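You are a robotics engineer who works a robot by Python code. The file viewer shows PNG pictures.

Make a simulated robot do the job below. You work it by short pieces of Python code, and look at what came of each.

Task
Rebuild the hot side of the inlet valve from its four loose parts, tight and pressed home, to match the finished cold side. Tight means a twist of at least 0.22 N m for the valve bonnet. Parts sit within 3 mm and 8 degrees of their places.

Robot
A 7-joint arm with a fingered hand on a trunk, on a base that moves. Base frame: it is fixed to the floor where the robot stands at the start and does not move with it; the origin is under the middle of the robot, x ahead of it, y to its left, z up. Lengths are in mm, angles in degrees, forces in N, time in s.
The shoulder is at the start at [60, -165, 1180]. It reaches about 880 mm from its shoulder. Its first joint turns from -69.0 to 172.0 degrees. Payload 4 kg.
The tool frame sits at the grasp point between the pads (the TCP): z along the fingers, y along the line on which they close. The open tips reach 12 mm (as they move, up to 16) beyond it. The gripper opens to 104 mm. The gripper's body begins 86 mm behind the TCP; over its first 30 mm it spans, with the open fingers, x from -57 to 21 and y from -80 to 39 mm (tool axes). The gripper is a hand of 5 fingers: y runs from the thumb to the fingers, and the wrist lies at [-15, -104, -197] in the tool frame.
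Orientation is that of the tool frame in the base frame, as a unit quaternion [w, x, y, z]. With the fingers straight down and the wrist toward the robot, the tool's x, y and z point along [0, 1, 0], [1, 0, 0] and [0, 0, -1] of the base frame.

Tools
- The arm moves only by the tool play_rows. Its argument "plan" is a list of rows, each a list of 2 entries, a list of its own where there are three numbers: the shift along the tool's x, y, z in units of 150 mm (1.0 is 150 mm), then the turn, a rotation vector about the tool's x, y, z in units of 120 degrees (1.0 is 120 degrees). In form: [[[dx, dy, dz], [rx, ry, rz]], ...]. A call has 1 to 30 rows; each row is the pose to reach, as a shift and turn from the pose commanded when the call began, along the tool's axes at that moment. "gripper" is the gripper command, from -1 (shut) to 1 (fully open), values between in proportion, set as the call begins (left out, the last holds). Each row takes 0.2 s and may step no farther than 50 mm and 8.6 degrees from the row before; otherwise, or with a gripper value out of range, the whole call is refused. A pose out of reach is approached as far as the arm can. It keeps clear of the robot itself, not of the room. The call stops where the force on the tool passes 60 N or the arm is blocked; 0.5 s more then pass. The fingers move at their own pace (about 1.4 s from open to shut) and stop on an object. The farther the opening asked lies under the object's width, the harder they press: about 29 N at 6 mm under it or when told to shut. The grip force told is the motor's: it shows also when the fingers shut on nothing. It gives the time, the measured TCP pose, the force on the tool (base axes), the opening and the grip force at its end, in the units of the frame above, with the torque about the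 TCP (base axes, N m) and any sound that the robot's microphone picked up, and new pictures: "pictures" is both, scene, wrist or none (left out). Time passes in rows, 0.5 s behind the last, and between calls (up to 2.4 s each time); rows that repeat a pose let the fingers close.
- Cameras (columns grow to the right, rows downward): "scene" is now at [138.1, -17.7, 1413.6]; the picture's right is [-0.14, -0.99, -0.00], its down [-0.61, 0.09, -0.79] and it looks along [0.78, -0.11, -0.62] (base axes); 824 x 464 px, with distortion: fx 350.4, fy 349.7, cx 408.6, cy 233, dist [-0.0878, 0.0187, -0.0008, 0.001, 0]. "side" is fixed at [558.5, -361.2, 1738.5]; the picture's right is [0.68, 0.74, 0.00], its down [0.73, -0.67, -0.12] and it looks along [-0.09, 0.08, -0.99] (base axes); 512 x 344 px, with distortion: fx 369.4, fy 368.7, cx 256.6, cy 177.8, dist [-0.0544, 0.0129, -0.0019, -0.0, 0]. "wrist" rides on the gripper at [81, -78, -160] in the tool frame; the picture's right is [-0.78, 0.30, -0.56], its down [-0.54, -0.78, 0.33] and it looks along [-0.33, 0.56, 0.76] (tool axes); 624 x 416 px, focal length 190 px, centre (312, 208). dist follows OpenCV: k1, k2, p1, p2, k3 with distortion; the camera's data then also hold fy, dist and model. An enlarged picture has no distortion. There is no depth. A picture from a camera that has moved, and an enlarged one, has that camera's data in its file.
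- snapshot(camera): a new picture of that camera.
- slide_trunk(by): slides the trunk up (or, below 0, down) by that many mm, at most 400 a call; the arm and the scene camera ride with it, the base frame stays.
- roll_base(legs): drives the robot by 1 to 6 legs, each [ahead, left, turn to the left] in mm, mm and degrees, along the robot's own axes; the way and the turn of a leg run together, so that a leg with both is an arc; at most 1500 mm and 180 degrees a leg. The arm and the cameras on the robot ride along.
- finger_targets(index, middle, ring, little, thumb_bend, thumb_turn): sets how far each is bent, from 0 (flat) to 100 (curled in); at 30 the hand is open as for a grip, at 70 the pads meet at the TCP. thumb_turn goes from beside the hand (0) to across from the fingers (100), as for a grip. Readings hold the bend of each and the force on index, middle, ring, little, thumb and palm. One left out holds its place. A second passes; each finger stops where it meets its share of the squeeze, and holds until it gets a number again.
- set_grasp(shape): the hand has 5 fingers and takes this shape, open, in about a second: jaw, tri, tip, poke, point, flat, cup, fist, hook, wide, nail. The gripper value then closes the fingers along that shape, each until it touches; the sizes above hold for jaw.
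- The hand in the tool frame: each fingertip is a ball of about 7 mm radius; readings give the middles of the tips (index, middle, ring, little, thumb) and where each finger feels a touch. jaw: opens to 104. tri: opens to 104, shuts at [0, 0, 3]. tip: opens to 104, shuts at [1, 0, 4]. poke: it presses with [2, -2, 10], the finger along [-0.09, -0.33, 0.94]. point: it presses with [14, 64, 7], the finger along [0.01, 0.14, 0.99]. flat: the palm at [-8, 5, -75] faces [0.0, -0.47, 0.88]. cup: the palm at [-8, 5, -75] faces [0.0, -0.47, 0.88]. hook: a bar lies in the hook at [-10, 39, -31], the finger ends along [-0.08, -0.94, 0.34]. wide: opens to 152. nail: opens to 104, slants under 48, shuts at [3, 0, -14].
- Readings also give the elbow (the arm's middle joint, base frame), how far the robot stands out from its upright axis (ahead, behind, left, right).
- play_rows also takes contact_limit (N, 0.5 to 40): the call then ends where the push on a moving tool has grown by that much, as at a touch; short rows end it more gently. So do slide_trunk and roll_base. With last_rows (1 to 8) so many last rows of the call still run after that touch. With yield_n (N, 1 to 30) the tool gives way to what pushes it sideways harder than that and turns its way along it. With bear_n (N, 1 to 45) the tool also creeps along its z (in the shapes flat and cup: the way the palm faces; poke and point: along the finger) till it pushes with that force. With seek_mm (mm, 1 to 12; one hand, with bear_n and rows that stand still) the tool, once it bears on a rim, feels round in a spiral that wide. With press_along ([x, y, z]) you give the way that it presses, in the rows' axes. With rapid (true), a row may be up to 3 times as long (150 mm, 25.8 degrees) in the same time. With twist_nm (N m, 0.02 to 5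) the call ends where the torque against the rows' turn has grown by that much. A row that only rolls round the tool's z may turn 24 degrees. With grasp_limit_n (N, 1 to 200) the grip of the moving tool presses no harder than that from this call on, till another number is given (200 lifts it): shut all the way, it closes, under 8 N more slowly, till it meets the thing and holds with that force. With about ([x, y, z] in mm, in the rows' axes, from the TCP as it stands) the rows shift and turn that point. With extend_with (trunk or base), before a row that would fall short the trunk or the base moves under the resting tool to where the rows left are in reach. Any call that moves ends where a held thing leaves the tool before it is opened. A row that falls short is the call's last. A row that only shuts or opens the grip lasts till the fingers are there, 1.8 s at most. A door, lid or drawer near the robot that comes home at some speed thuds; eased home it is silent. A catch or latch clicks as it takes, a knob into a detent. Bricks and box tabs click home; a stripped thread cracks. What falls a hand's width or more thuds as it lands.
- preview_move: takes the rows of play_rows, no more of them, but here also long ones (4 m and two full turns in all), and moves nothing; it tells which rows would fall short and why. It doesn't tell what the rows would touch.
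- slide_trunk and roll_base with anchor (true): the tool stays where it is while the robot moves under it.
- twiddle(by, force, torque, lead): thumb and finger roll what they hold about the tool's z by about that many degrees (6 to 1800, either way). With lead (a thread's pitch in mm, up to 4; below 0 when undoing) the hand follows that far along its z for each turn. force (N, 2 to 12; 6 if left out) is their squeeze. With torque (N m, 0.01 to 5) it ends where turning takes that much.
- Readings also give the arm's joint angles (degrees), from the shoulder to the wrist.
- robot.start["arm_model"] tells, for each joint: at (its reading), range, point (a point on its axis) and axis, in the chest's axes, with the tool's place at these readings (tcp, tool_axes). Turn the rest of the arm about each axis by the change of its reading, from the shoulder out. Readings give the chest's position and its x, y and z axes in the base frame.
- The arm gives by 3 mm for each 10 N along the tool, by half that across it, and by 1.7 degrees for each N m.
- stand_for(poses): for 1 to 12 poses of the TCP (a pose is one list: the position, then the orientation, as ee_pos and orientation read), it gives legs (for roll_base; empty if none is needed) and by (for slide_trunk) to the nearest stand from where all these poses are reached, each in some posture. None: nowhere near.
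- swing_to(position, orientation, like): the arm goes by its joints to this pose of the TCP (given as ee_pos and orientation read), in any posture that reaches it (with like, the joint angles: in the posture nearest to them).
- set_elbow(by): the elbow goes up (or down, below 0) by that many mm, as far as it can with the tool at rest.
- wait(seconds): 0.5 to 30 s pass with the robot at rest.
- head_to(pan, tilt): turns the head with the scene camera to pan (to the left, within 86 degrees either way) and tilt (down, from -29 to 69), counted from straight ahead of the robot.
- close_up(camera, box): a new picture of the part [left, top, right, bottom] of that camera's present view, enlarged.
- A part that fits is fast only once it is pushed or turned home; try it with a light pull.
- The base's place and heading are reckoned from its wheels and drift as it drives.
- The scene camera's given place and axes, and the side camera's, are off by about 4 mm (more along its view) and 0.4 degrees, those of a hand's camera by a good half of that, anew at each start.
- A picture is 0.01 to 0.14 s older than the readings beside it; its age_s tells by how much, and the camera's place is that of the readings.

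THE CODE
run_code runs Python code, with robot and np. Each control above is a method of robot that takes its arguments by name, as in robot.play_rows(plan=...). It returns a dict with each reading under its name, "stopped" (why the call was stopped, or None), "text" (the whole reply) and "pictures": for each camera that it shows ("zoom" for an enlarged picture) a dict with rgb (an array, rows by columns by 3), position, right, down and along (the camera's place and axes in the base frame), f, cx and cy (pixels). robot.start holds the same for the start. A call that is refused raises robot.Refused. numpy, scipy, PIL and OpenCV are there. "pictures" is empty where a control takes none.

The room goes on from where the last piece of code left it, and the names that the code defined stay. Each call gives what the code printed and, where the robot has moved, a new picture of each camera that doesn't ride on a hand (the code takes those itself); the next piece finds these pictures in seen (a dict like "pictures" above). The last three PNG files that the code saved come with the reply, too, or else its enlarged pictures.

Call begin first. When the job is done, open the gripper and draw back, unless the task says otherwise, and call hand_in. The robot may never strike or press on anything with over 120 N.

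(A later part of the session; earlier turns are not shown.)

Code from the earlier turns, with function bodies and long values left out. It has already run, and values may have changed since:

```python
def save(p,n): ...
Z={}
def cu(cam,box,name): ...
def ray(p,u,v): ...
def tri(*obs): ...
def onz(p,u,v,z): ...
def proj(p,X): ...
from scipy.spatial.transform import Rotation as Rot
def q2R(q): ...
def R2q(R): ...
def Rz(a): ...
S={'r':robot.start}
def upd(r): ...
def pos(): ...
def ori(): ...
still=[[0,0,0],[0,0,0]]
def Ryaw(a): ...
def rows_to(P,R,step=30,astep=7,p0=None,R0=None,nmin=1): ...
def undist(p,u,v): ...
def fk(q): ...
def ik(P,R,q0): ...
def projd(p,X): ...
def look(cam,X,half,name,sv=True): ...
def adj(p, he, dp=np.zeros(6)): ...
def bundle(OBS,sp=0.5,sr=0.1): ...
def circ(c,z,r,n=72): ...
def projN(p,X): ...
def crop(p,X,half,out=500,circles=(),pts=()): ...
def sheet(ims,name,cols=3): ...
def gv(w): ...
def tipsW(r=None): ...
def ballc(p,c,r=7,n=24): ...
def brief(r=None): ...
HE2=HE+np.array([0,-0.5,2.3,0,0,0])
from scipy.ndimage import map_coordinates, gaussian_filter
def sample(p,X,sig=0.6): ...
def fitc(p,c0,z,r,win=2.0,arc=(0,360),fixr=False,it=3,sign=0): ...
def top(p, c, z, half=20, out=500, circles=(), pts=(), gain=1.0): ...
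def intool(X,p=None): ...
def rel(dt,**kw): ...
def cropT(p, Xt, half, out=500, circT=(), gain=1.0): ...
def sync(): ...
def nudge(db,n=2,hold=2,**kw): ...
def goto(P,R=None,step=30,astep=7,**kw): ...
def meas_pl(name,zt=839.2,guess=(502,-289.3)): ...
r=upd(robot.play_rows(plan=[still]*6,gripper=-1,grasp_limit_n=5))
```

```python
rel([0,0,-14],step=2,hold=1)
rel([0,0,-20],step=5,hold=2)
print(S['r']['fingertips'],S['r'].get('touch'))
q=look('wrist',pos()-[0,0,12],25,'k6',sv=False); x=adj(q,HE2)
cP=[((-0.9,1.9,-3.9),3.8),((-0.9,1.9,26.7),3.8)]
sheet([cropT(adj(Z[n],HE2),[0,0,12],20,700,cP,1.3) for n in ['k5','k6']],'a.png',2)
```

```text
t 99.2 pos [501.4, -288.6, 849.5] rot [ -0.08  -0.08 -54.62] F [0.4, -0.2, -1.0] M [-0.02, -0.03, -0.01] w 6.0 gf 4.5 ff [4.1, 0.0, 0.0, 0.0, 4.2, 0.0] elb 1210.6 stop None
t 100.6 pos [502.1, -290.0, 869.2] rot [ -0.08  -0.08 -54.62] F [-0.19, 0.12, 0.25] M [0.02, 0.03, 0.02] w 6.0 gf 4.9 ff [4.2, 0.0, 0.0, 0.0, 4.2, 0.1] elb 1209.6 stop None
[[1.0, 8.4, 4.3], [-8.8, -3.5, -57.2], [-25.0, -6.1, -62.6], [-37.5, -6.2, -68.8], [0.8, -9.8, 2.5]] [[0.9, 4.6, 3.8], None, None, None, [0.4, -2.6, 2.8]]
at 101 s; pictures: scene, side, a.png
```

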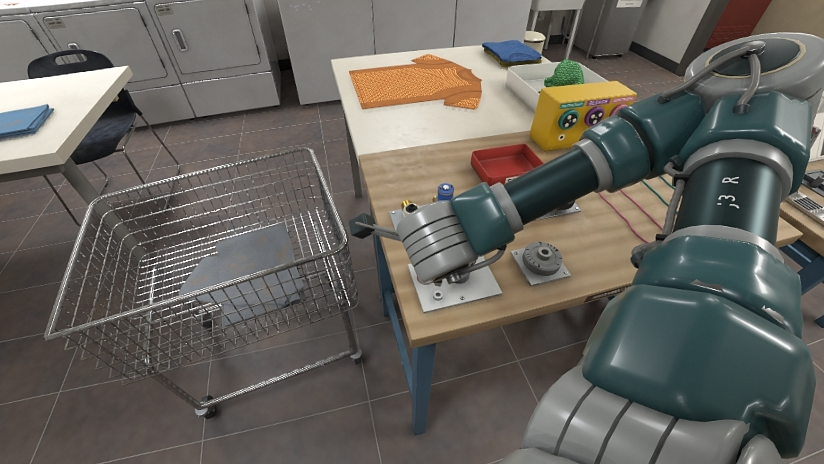

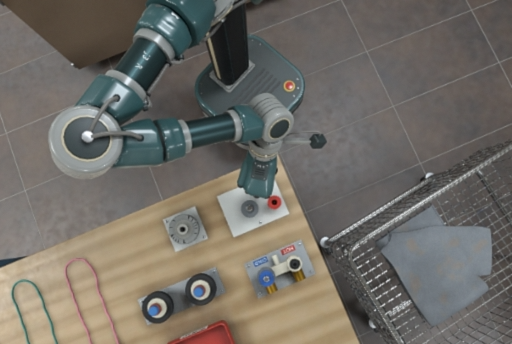

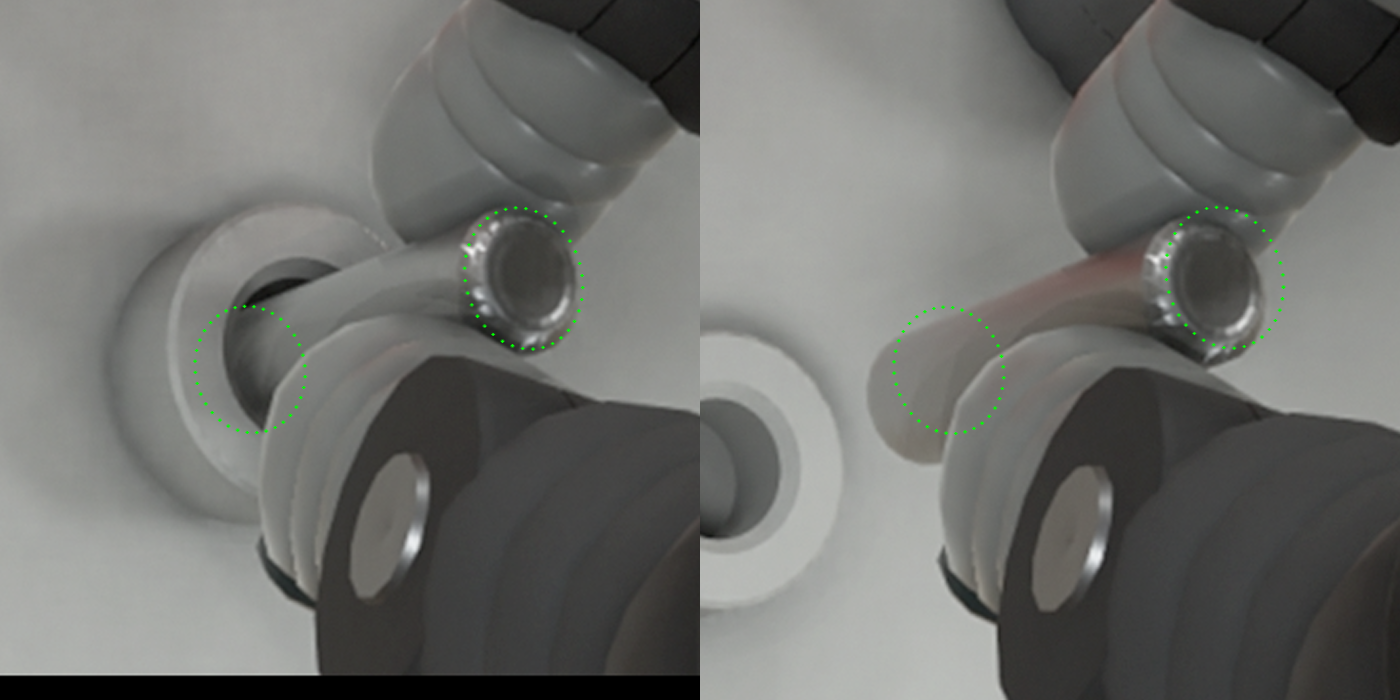

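```python
for n in ['t7','t8','t9','u1','u6','k1','k2','k3','k4','k5','k6']:
    p=Z[n]; R=p['R']
    print(n,R.T@(p['position']-p['tcp']),np.round(1000*(R.T@p['along'])),np.round(1000*(R.T@p['right'])),p['f'],p['cx'],p['cy'])
```

```text
t7 [  79.73  -77.65 -159.7 ] [-335.  554.  762.] [-776.  296. -557.] 1160.1 352.3 -9.7
t8 [  79.43  -77.76 -159.7 ] [-334.  555.  762.] [-777.  296. -556.] 1158.9 352.9 -9.8
t9 [  81.6   -78.18 -160.6 ] [-335.  555.  761.] [-776.  295. -557.] 1636.4 361.1 -105.9
u1 [  80.06  -76.31 -158.1 ] [-335.  557.  760.] [-776.  294. -558.] 1251.9 425.7 -63.1
u6 [  78.15  -77.02 -159.1 ] [-333.  558.  760.] [-775.  297. -558.] 1849.6 530.5 -196.5
k1 [  79.09  -77.52 -159.5 ] [-334.  554.  763.] [-777.  296. -555.] 1278.9 439.9 -85.5
k2 [  79.74  -77.05 -159.4 ] [-333.  555.  762.] [-776.  297. -556.] 1729.5 454.5 -137.5
k3 [  80.49  -77.75 -160.3 ] [-334.  554.  762.] [-776.  297. -556.] 1619.6 372.5 -98.0
k4 [  79.63  -76.03 -160.19] [-333.  554.  763.] [-777.  297. -555.] 1617.4 357.5 -95.9
k5 [  79.69  -76.11 -160.19] [-333.  554.  763.] [-777.  297. -555.] 1616.3 357.5 -96.1
k6 [  80.9   -77.82 -161.1 ] [-333.  555.  762.] [-776.  297. -556.] 1681.7 397.4 -126.6
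at 101 s; pictures: none, as the robot has not moved
```

```python
W=[p for p in Z.values() if p.get('cam')=='wrist']
def Rc(p): 
    M=np.c_[p['right'],p['down'],p['along']]; u,s,vt=np.linalg.svd(M); return u@vt
MP=np.mean([p['R'].T@(p['position']-p['tcp']) for p in W],0)
MR=Rot.from_matrix([p['R'].T@Rc(p) for p in W]).mean().as_matrix()
print(len(W),MP)
def fixp(p):
    p['R']=Rc(p)@MR.T; p['tcp']=p['position']-p['R']@MP; return p
for p in W: fixp(p)
_look=look
def look(cam,X,half,name,sv=True):
    q=_look(cam,X,half,name,sv)
    return fixp(q) if cam=='wrist' else q
def toolcam(p):
    # the picture with its camera expressed in the tool frame
    x=adj(p,HE2); R=x['R']; q=dict(x); q['position']=R.T@(x['position']-x['tcp'])
    for k in ['right','down','along']: q[k]=R.T@x[k]
    q['R']=np.eye(3); q['tcp']=np.zeros(3); return q
x=adj(Z['k5'],HE2); print('plate in tool',intool([501.8,-289.9,807],x),'top',intool([501.7,-289.8,839.2],x))
for n in ['k5','k6']:
    t=toolcam(Z[n]); print(n,fitc(t,[-0.7,0.9],-3.6,3.8,win=0.8,fixr=True))
t=toolcam(Z['k6'])
cb=fitc(t,[0,0.5],26.7,3.8,win=1.2,fixr=True,arc=(-110,50)); print(cb)
cP=[((-0.6,0.8,-3.6),3.8),(cb[0],3.8)]
sheet([cropT(toolcam(Z[n]),[0,0,12],20,700,cP,1.0) for n in ['k5','k6']],'a.png',2)
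```

```text
27 [  80.25  -77.07 -160.06]
plate in tool [-0.52  1.24 27.42] top [-0.53  1.11 -4.78]
k5 (array([-0.58,  0.95, -3.6 ]), 3.8, 0.43333333333333335)
k6 (array([-0.64,  1.01, -3.6 ]), 3.8, 0.5444444444444444)
(array([-0.42,  0.12, 26.7 ]), 3.8, 1.0)
at 101 s; pictures: a.png
```

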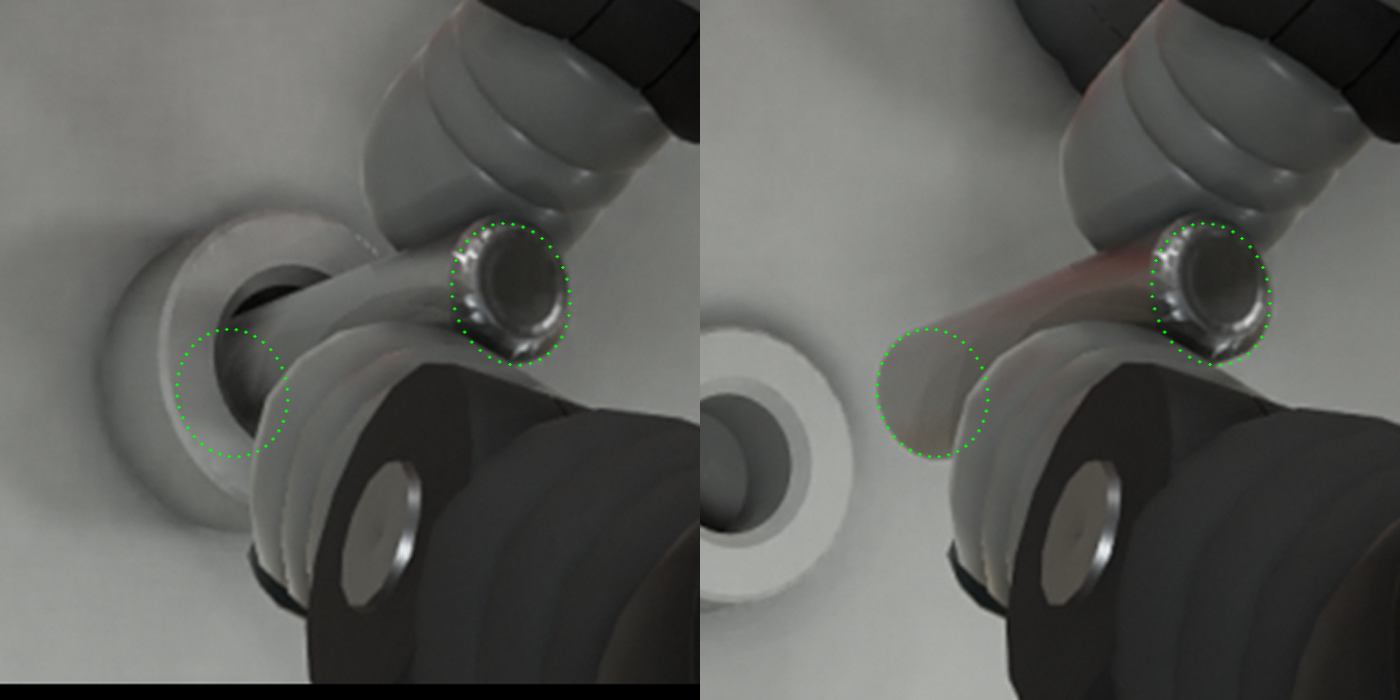

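```python
goto([515,-292,895],Ryaw(-55),step=12)
goto([600,-320,912],Ryaw(-55),step=20)
goto([690,-363,912],Ryaw(-55),step=20)
goto([690,-363,898],Ryaw(-55),step=7,hold=2)
def meas_cup(name):
    q=look('wrist',[690,-363.4,858],22,name,sv=False); x=adj(q,HE2); t=toolcam(q)
    c2,r2,qq=fitc(x,[690,-363.3],847.5,16.75,win=2,fixr=True); print('rim',c2,r2,qq,intool(c2,x))
    c,r_,qq=fitc(x,c2,855.7,6.8,win=0.9,fixr=True); print('boss',c,r_,qq,intool(c,x))
    cb=fitc(t,[-0.4,0.1],26.7,3.8,win=0.8,fixr=True,arc=(-110,50)); print('plunger',cb)
    ct=intool(c,x)
    sheet([cropT(t,[0,0,28],22,700,[(ct,6.8),(ct,4.3),(cb[0],3.8),(intool(c2,x),16.75)],1.6),top(x,c,855.7,20,700,circles=[(c,6.8)],gain=1.6)],name+'.png',2)
    return ct,intool(c2,x)
meas_cup('m1')
q=look('scene',[690,-363,865],30,'m1s')
```

```text
t 101.6 pos [517.5, -292.4, 893.3] rot [  0.     0.   -54.62] F [-0.7, -0.2, -0.5] M [-0.01, 0.0, 0.03] w 6.0 gf 4.9 ff [4.2, 0.1, 0.0, 0.1, 4.2, 0.0] elb 1216.6 stop None
t 103.2 pos [601.2, -322.4, 910.0] rot [ -0.08  -0.08 -54.62] F [-0.7, 0.1, -0.2] M [0.01, 0.02, 0.02] w 6.0 gf 5.2 ff [4.2, 0.1, 0.1, 0.0, 4.2, 0.0] elb 1243.2 stop None
t 104.7 pos [691.7, -365.3, 910.7] rot [  0.     0.   -54.62] F [-0.2, 0.1, -0.7] M [-0.01, -0.01, 0.0] w 4.6 gf 4.9 ff [3.9, 0.0, 0.0, 0.1, 4.0, 0.0] elb 1251.7 stop None
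t 105.8 pos [693.1, -364.8, 897.9] rot [ -0.08  -0.08 -54.62] F [0.09, -0.02, -0.18] M [0.0, 0.0, -0.01] w 4.7 gf 5.0 ff [4.1, 0.0, 0.0, 0.0, 4.1, 0.0] elb 1247.7 stop None
rim [ 689.91 -364.96  847.5 ] 16.75 0.35555555555555557 [-3.36 -0.94 49.27]
boss [ 690.62 -363.6   855.7 ] 6.8 0.4 [-1.98 -1.64 41.07]
plunger (array([ 0.43,  0.76, 26.7 ]), 3.8, 0.925)
at 106 s; pictures: scene, side, m1.png, m1s.png
```

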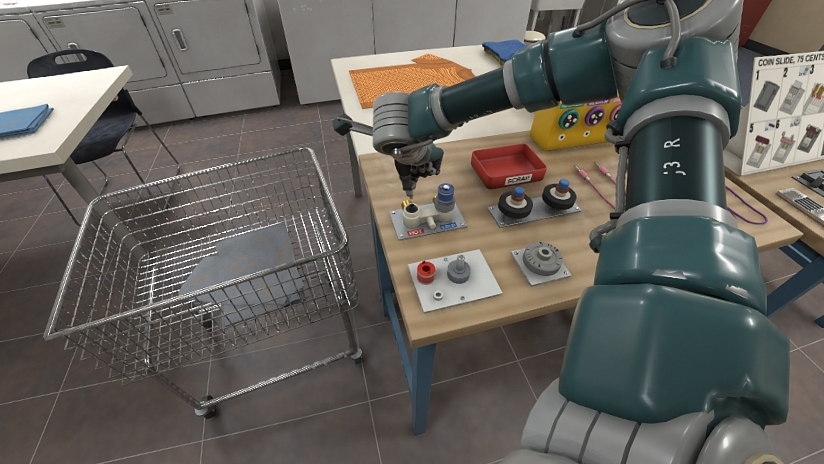

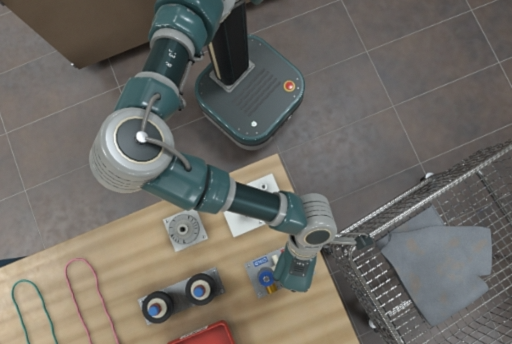

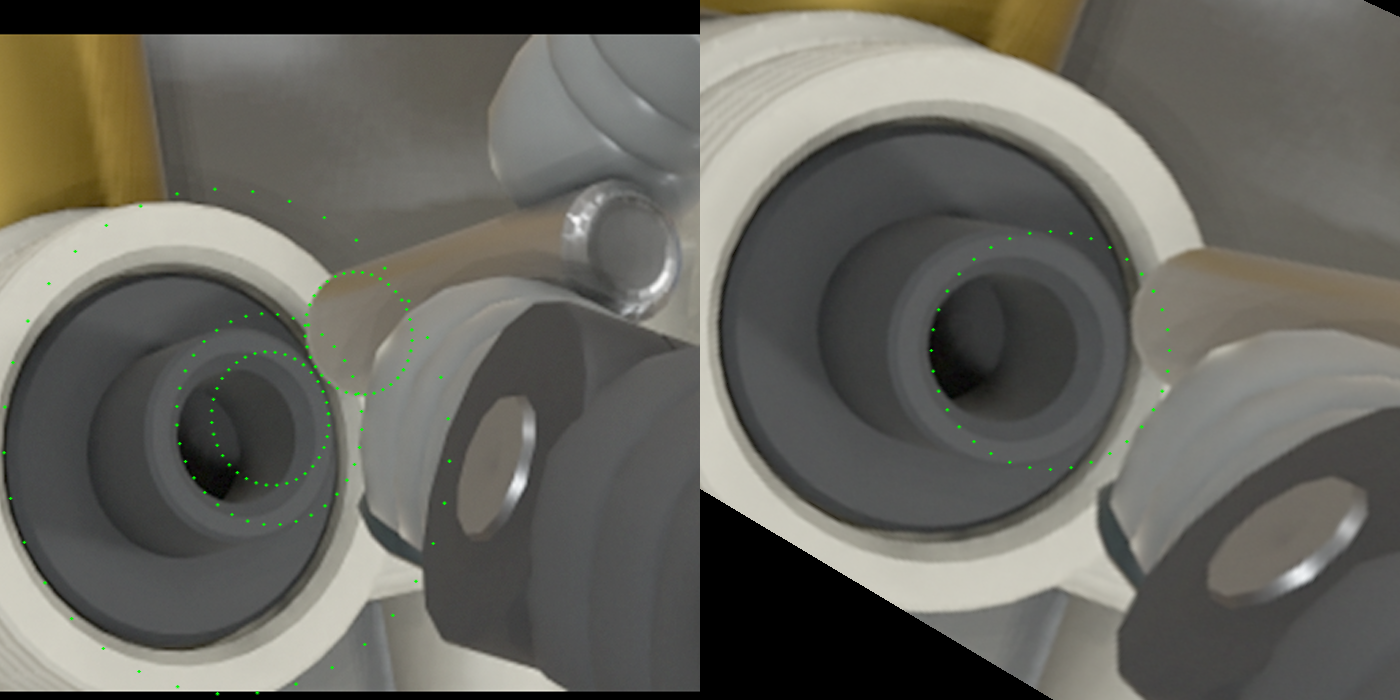

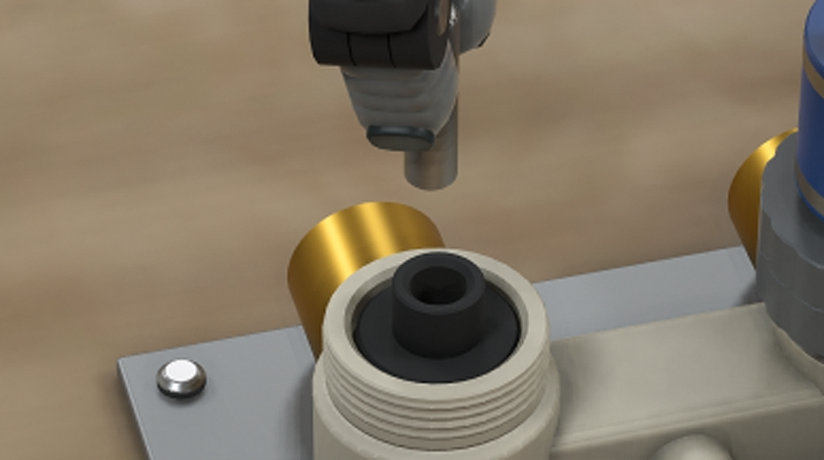

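```python
from scipy.optimize import minimize
def gradimg(p,gain=1.6,sig=1.0):
    g=(np.asarray(p['rgb'],float).mean(2)/255)**(1/gain); return gaussian_filter(g,sig)
def fitm(p,c0,model,rng=4,zr=0.0,cap=0.03,gain=1.6):
    # model: list of (z, r, sign, weight[, arc]); shifts x,y,(z) sought
    g=gradimg(p,gain); A=[];B=[];sg=[];wt=[]
    for m in model:
        arc=m[4] if len(m)>4 else (0,360)
        t=np.radians(np.arange(arc[0],arc[1],5)); e=np.c_[np.cos(t),np.sin(t),0*t]
        A.append(e*(m[1]+.2)+[0,0,m[0]]);B.append(e*(m[1]-.2)+[0,0,m[0]]);sg+= [m[2]]*len(t);wt+=[m[3]]*len(t)
    A=np.vstack(A);B=np.vstack(B);sg=np.array(sg);wt=np.array(wt,float)
    def sc(x):
        a=projN(p,A+x);b=projN(p,B+x)
        d=map_coordinates(g,[a[:,1],a[:,0]],order=1,mode='nearest')-map_coordinates(g,[b[:,1],b[:,0]],order=1,mode='nearest')
        d=np.where(sg==0,np.abs(d),d*sg); return (wt*np.tanh(d/cap)).sum()/wt.sum()
    gs=np.arange(-rng,rng+.01,.25)
    best=max(((sc(np.array([c0[0]+a,c0[1]+b,0])),a,b) for a in gs for b in gs))
    x=np.array([c0[0]+best[1],c0[1]+best[2],0.])
    s=minimize(lambda y:-sc(np.r_[y,0]),x[:2],method='Nelder-Mead',options=dict(initial_simplex=x[:2]+np.array([[0,0],[.2,0],[0,.2]])))
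    return s.x,-s.fun
MCUP=[(847.5,16.5,-1,1),(847.5,14.1,-1,1),(855.7,6.7,0,1),(855.7,5.3,-1,1),(854.7,4.3,-1,1)]
def meas_cup(name,new=True):
    q=look('wrist',[690,-363.4,860],24,name,sv=False) if new else Z[name]
    x=adj(q,HE2); t=toolcam(q)
    c,s=fitm(x,[690,-363.3],MCUP); ct=intool([*c,855.7],x); print('cup',c,round(s,2),ct,'tcp',x['tcp'])
    cb=fitc(t,[0.2,0.6],26.7,3.8,win=0.9,fixr=True,arc=(-110,50)); print('plunger',cb, fitc(t,[-.5,1],-3.6,3.8,win=0.8,fixr=True))
    sheet([cropT(t,[0,0,28],22,700,[(intool([*c,m[0]],x),m[1]) for m in MCUP]+[(cb[0],3.8)],1.6),top(x,c,855.7,20,700,circles=[(c,6.7)],gain=1.6)],name+'.png',2)
    return ct,cb[0]
ct,cb=meas_cup('m1',False)
e=ct-cb
rel([e[0]*.8,e[1]*.8,7],step=3,hold=2)
ct,cb=meas_cup('m2')
q=look('scene',[690,-363,862],25,'m2s')
```

```text
cup [ 693.22 -362.3 ] 0.22 [ 0.89 -1.19 41.08] tcp [ 693.17 -363.85  896.77]
plunger (array([ 0.43,  0.77, 26.7 ]), 3.8, 0.9) (array([ 0.5 ,  0.48, -3.6 ]), 3.8, 0.4777777777777778)
t 107.1 pos [691.6, -361.9, 890.0] rot [ -0.08  -0.08 -54.62] F [-0.19, 0.0, -0.2] M [0.01, 0.02, -0.04] w 4.9 gf 4.8 ff [4.0, 0.0, 0.0, 0.0, 4.0, 0.0] elb 1247.7 stop None
cup [ 693.73 -362.97] 0.25 [ 1.06  1.3  33.03] tcp [ 692.08 -362.56  888.73]
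plunger (array([ 0.13,  0.67, 26.7 ]), 3.8, 1.0) (array([ 0.16,  0.67, -3.6 ]), 3.8, 0.4666666666666667)
at 107 s; pictures: scene, side, m1.png, m2.png, m2s.png
```

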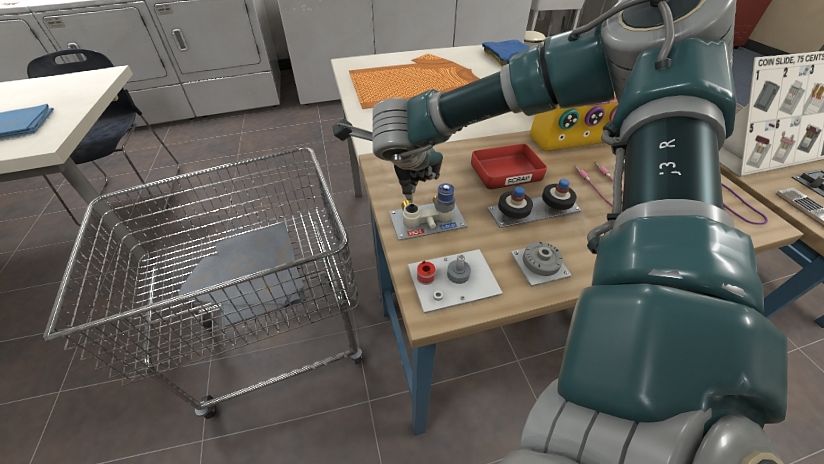

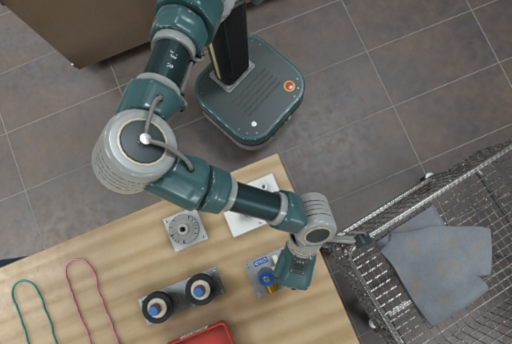

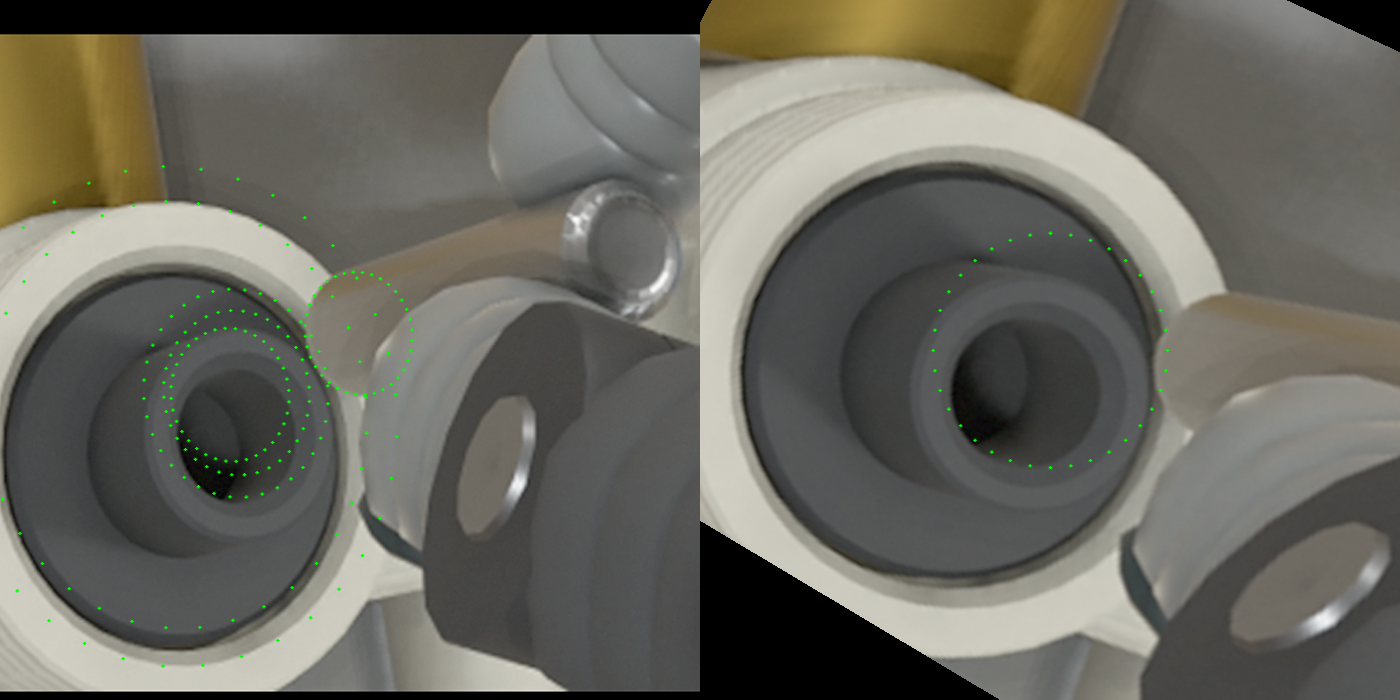

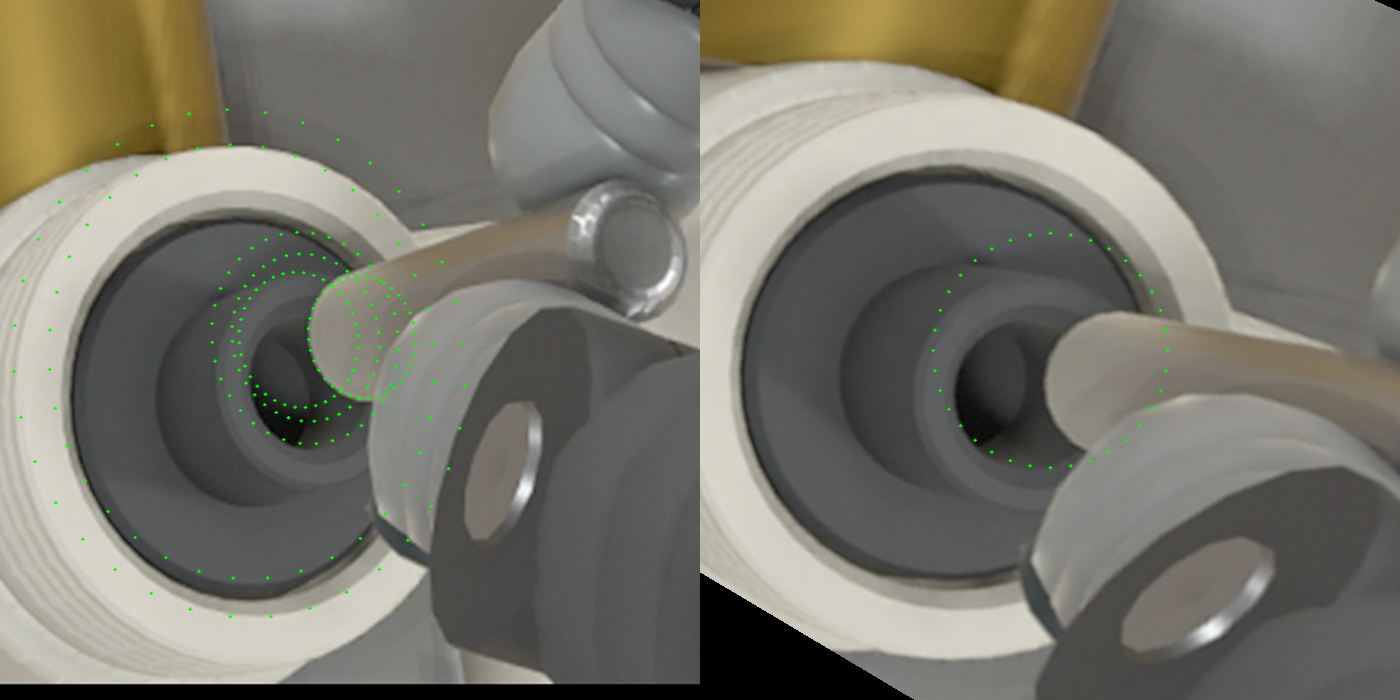

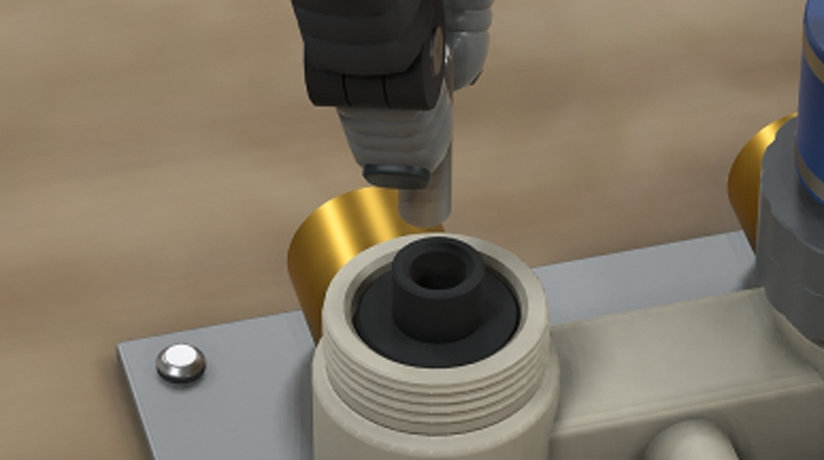

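```python
MCUP=[(847.5,16.5,-1,1),(847.5,14.1,1,1),(855.7,6.7,-1,1),(855.7,5.3,1,1),(854.7,4.3,1,1)]
ct,cb=meas_cup('m1',False)
ct,cb=meas_cup('m2',False)
```

```text
cup [ 690.78 -361.25] 0.74 [-0.5  -3.47 41.08] tcp [ 693.17 -363.85  896.77]
plunger (array([ 0.43,  0.77, 26.7 ]), 3.8, 0.9) (array([ 0.5 ,  0.48, -3.6 ]), 3.8, 0.4777777777777778)
cup [ 691.14 -362.17] 0.52 [-0.58 -0.85 33.03] tcp [ 692.08 -362.56  888.73]
plunger (array([ 0.13,  0.67, 26.7 ]), 3.8, 1.0) (array([ 0.16,  0.67, -3.6 ]), 3.8, 0.4666666666666667)
at 107 s; pictures: m1.png, m2.png
```

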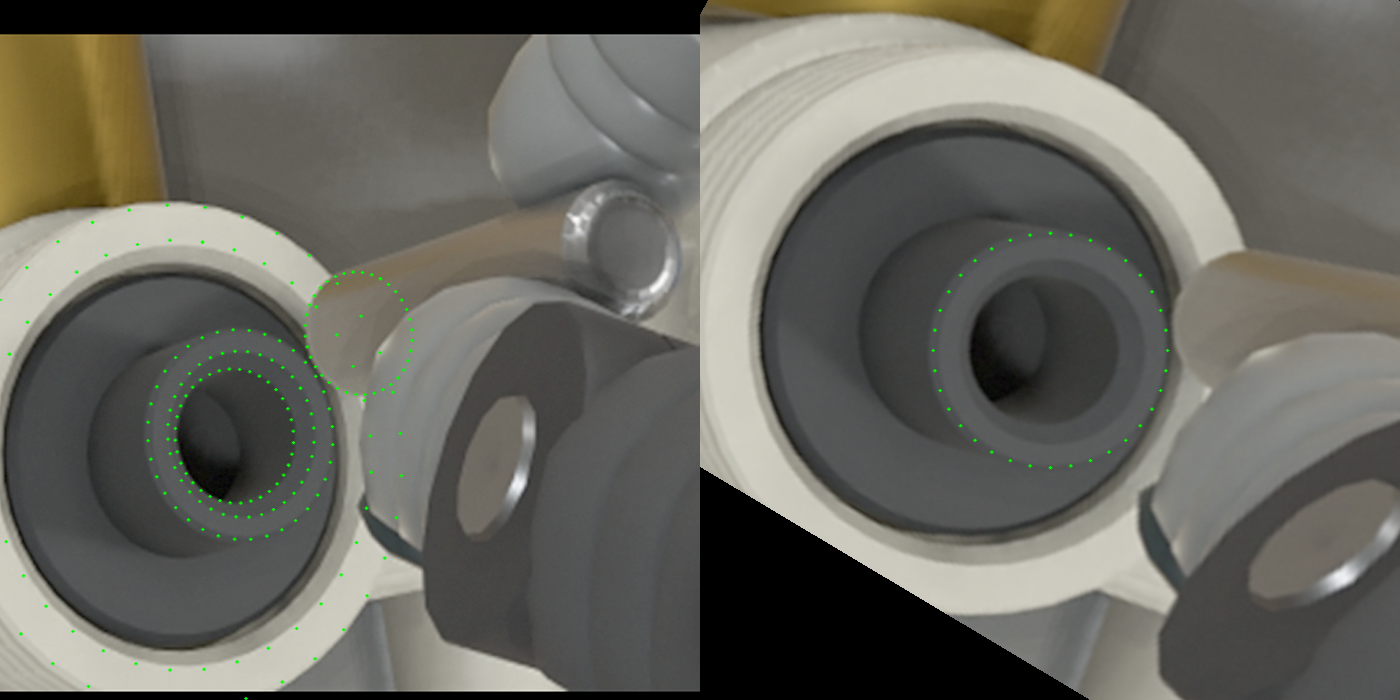

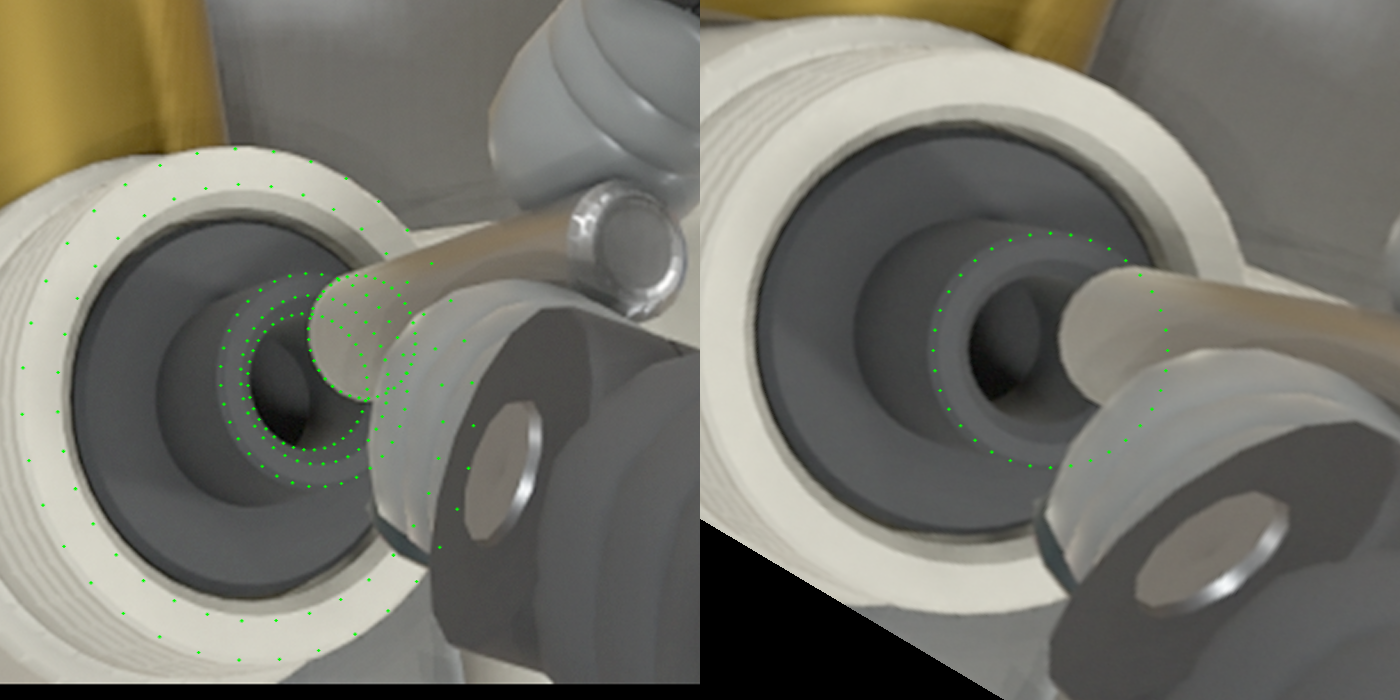

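```python
rel([-0.9,-1.2,3.5],step=2,hold=2)
ct,cb=meas_cup('m3')
q=look('scene',[690,-363,862],25,'m3s')
```

```text
t 108.1 pos [690.7, -361.7, 886.2] rot [ -0.08  -0.08 -54.62] F [-0.12, 0.12, -0.22] M [0.01, 0.0, 0.02] w 4.9 gf 4.8 ff [4.1, 0.1, 0.1, 0.0, 4.0, 0.0] elb 1245.4 stop None
cup [ 690.06 -361.58] 0.48 [-0.46  0.6  30.48] tcp [ 690.08 -360.84  886.18]
plunger (array([ 0.13,  0.63, 26.7 ]), 3.8, 1.0) (array([ 0.11,  0.57, -3.6 ]), 3.8, 0.36666666666666664)
at 108 s; pictures: scene, side, m3.png, m3s.png
```

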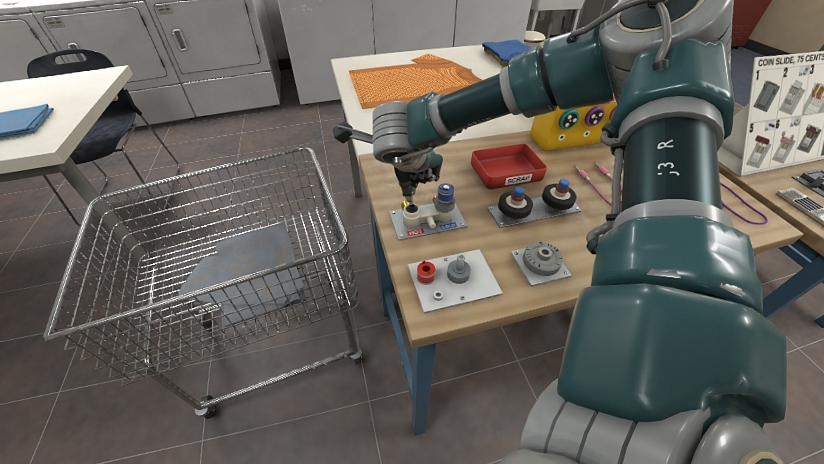

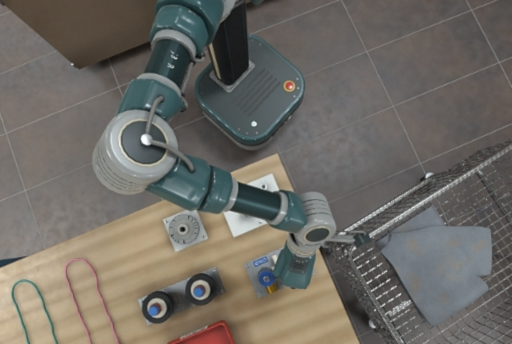

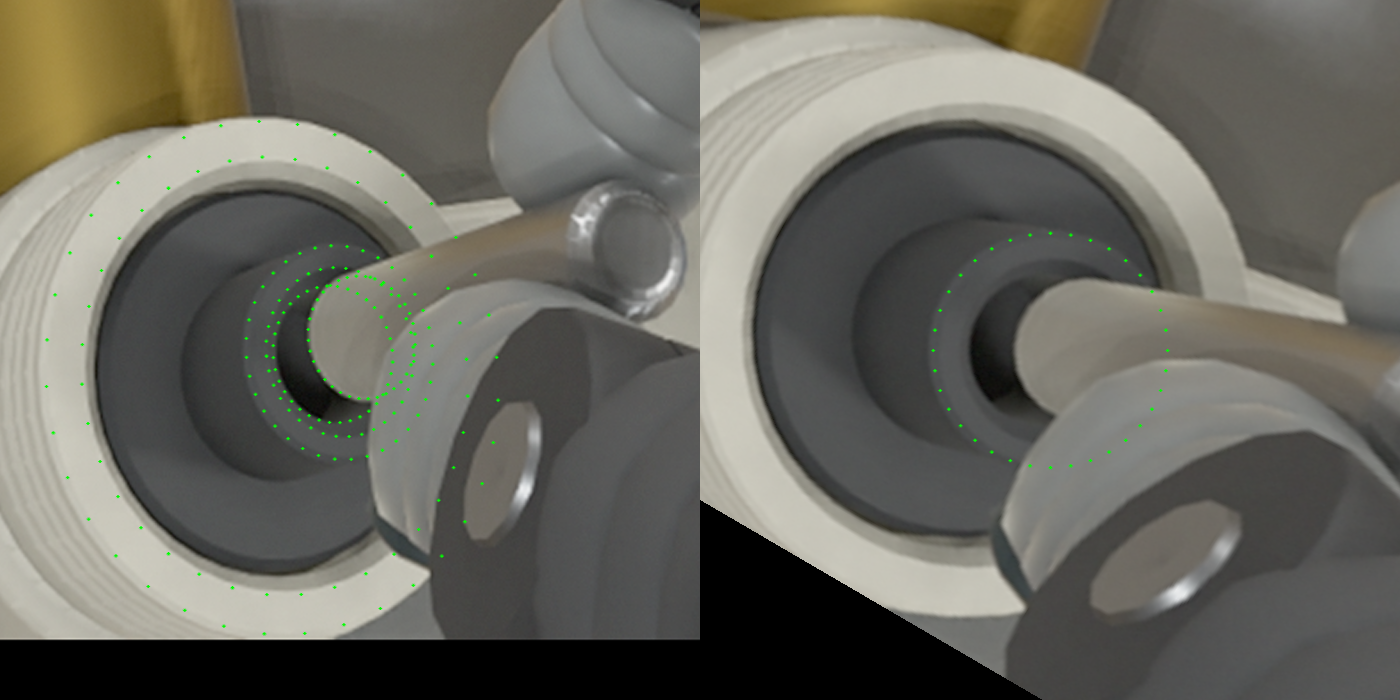

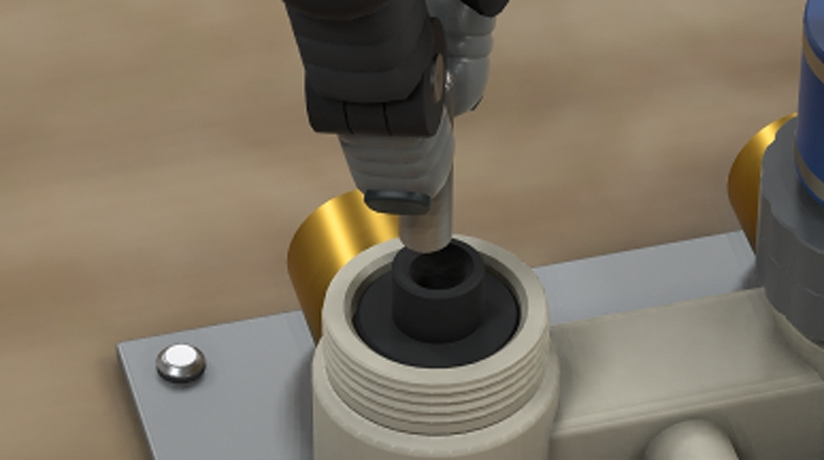

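```python
rel([-1.4,0.9,4],step=2,hold=2)
ct,cb=meas_cup('m4')
q=look('scene',[690,-363,862],22,'m4s')
```

```text
t 109.1 pos [689.1, -363.4, 883.4] rot [ -0.08  -0.08 -54.62] F [-0.1, -0.12, -0.25] M [0.01, 0.0, 0.0] w 4.9 gf 4.8 ff [4.0, 0.0, 0.0, 0.1, 4.0, 0.0] elb 1243.1 stop None
cup [ 689.82 -362.9 ] 0.46 [ 1.16 -0.11 26.92] tcp [ 688.93 -363.66  882.62]
plunger (array([ 0.14,  0.54, 26.7 ]), 3.8, 1.0) (array([-0.3 ,  0.45, -3.6 ]), 3.8, 0.4)
at 109 s; pictures: scene, side, m4.png, m4s.png
```

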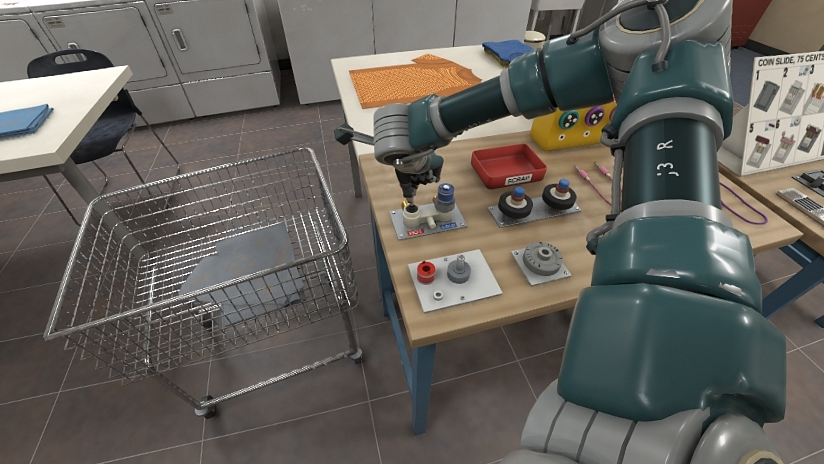

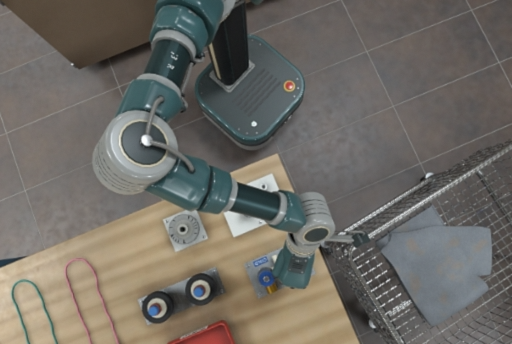

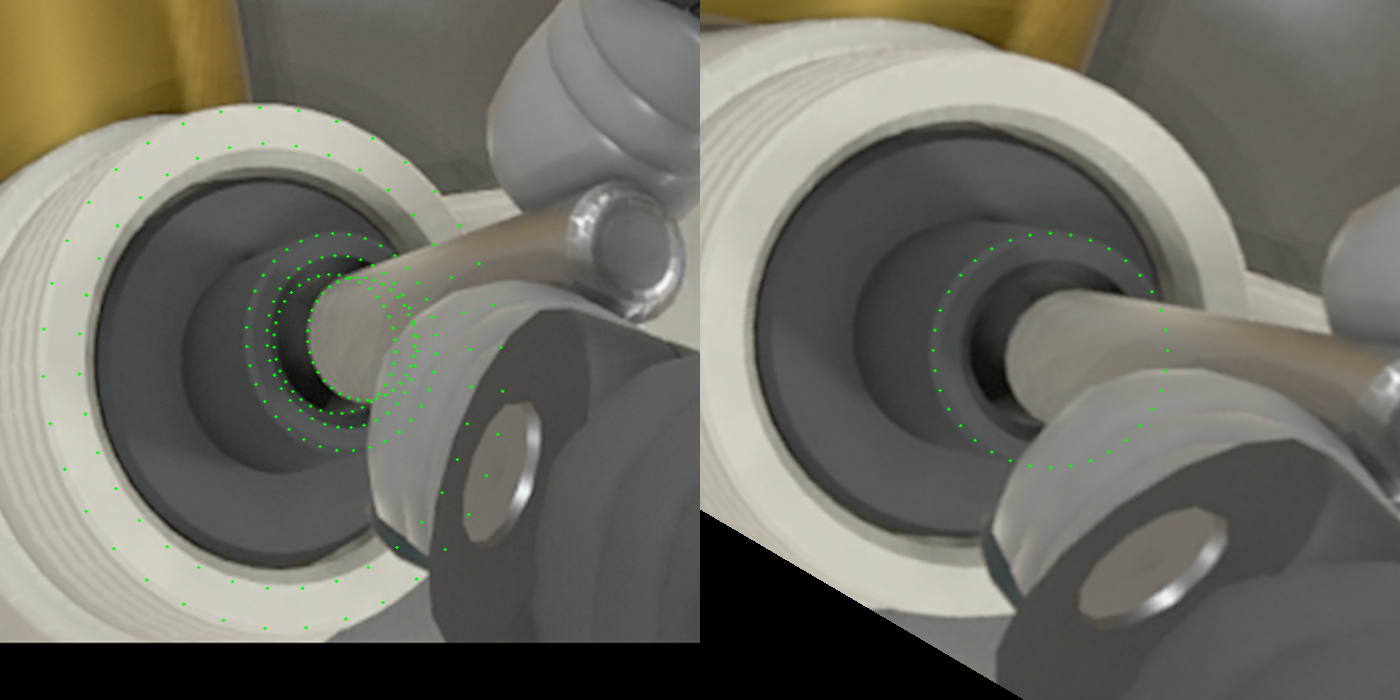

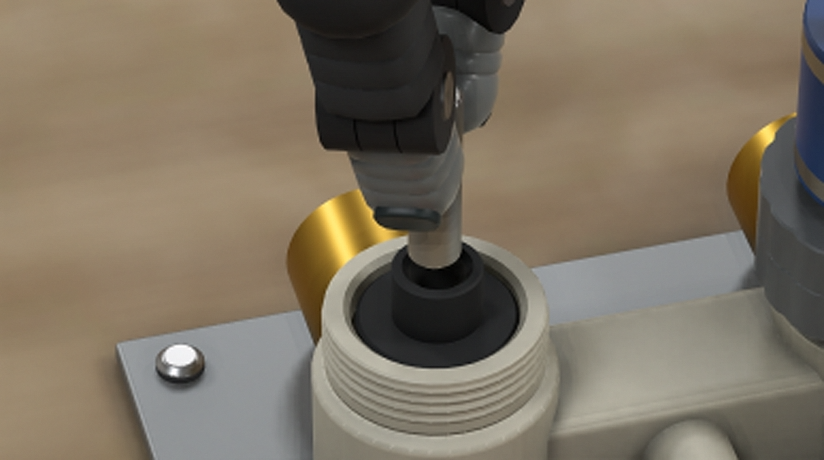

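```python
rel([-0.2,0.2,6],step=1,hold=2,contact_limit=2)
q=look('scene',[690,-363,862],22,'m5s')
if not S['r']['stopped']:
    rel([0,0,12],step=1,contact_limit=2)
q=look('scene',[690,-363,862],22,'m6s')
q=look('wrist',[690,-363,862],24,'m6')
print(S['r']['fingertips'],S['r'].get('touch'))
```

```text
t 111.1 pos [689.6, -363.5, 875.9] rot [ -0.08  -0.08 -54.62] F [-0.08, 0.12, -0.44] M [0.01, 0.01, 0.0] w 5.5 gf 5.2 ff [4.2, 0.0, 0.0, 0.0, 4.1, 0.0] elb 1237.3 stop None
t 113.4 pos [689.7, -364.7, 870.8] rot [ -0.08  -0.08 -54.62] F [0.7, -0.2, 0.9] M [0.01, 0.04, -0.01] w 5.9 gf 4.4 ff [4.3, 0.0, 0.0, 0.0, 4.4, 0.0] elb 1235.3 stop stopped in row 9: the force on the tool changed by as much as was asked; the commanded pose now lies on the row's line, as far along as the tool got
[[1.0, 8.4, 4.3], [-8.8, -3.5, -57.2], [-24.7, -5.6, -64.4], [-37.5, -6.2, -68.8], [0.1, -9.8, 3.5]] [[1.5, 3.9, 3.7], None, None, None, [1.7, -3.5, 3.3]]
at 113 s; pictures: scene, side, m5s.png, m6s.png, m6.png
```

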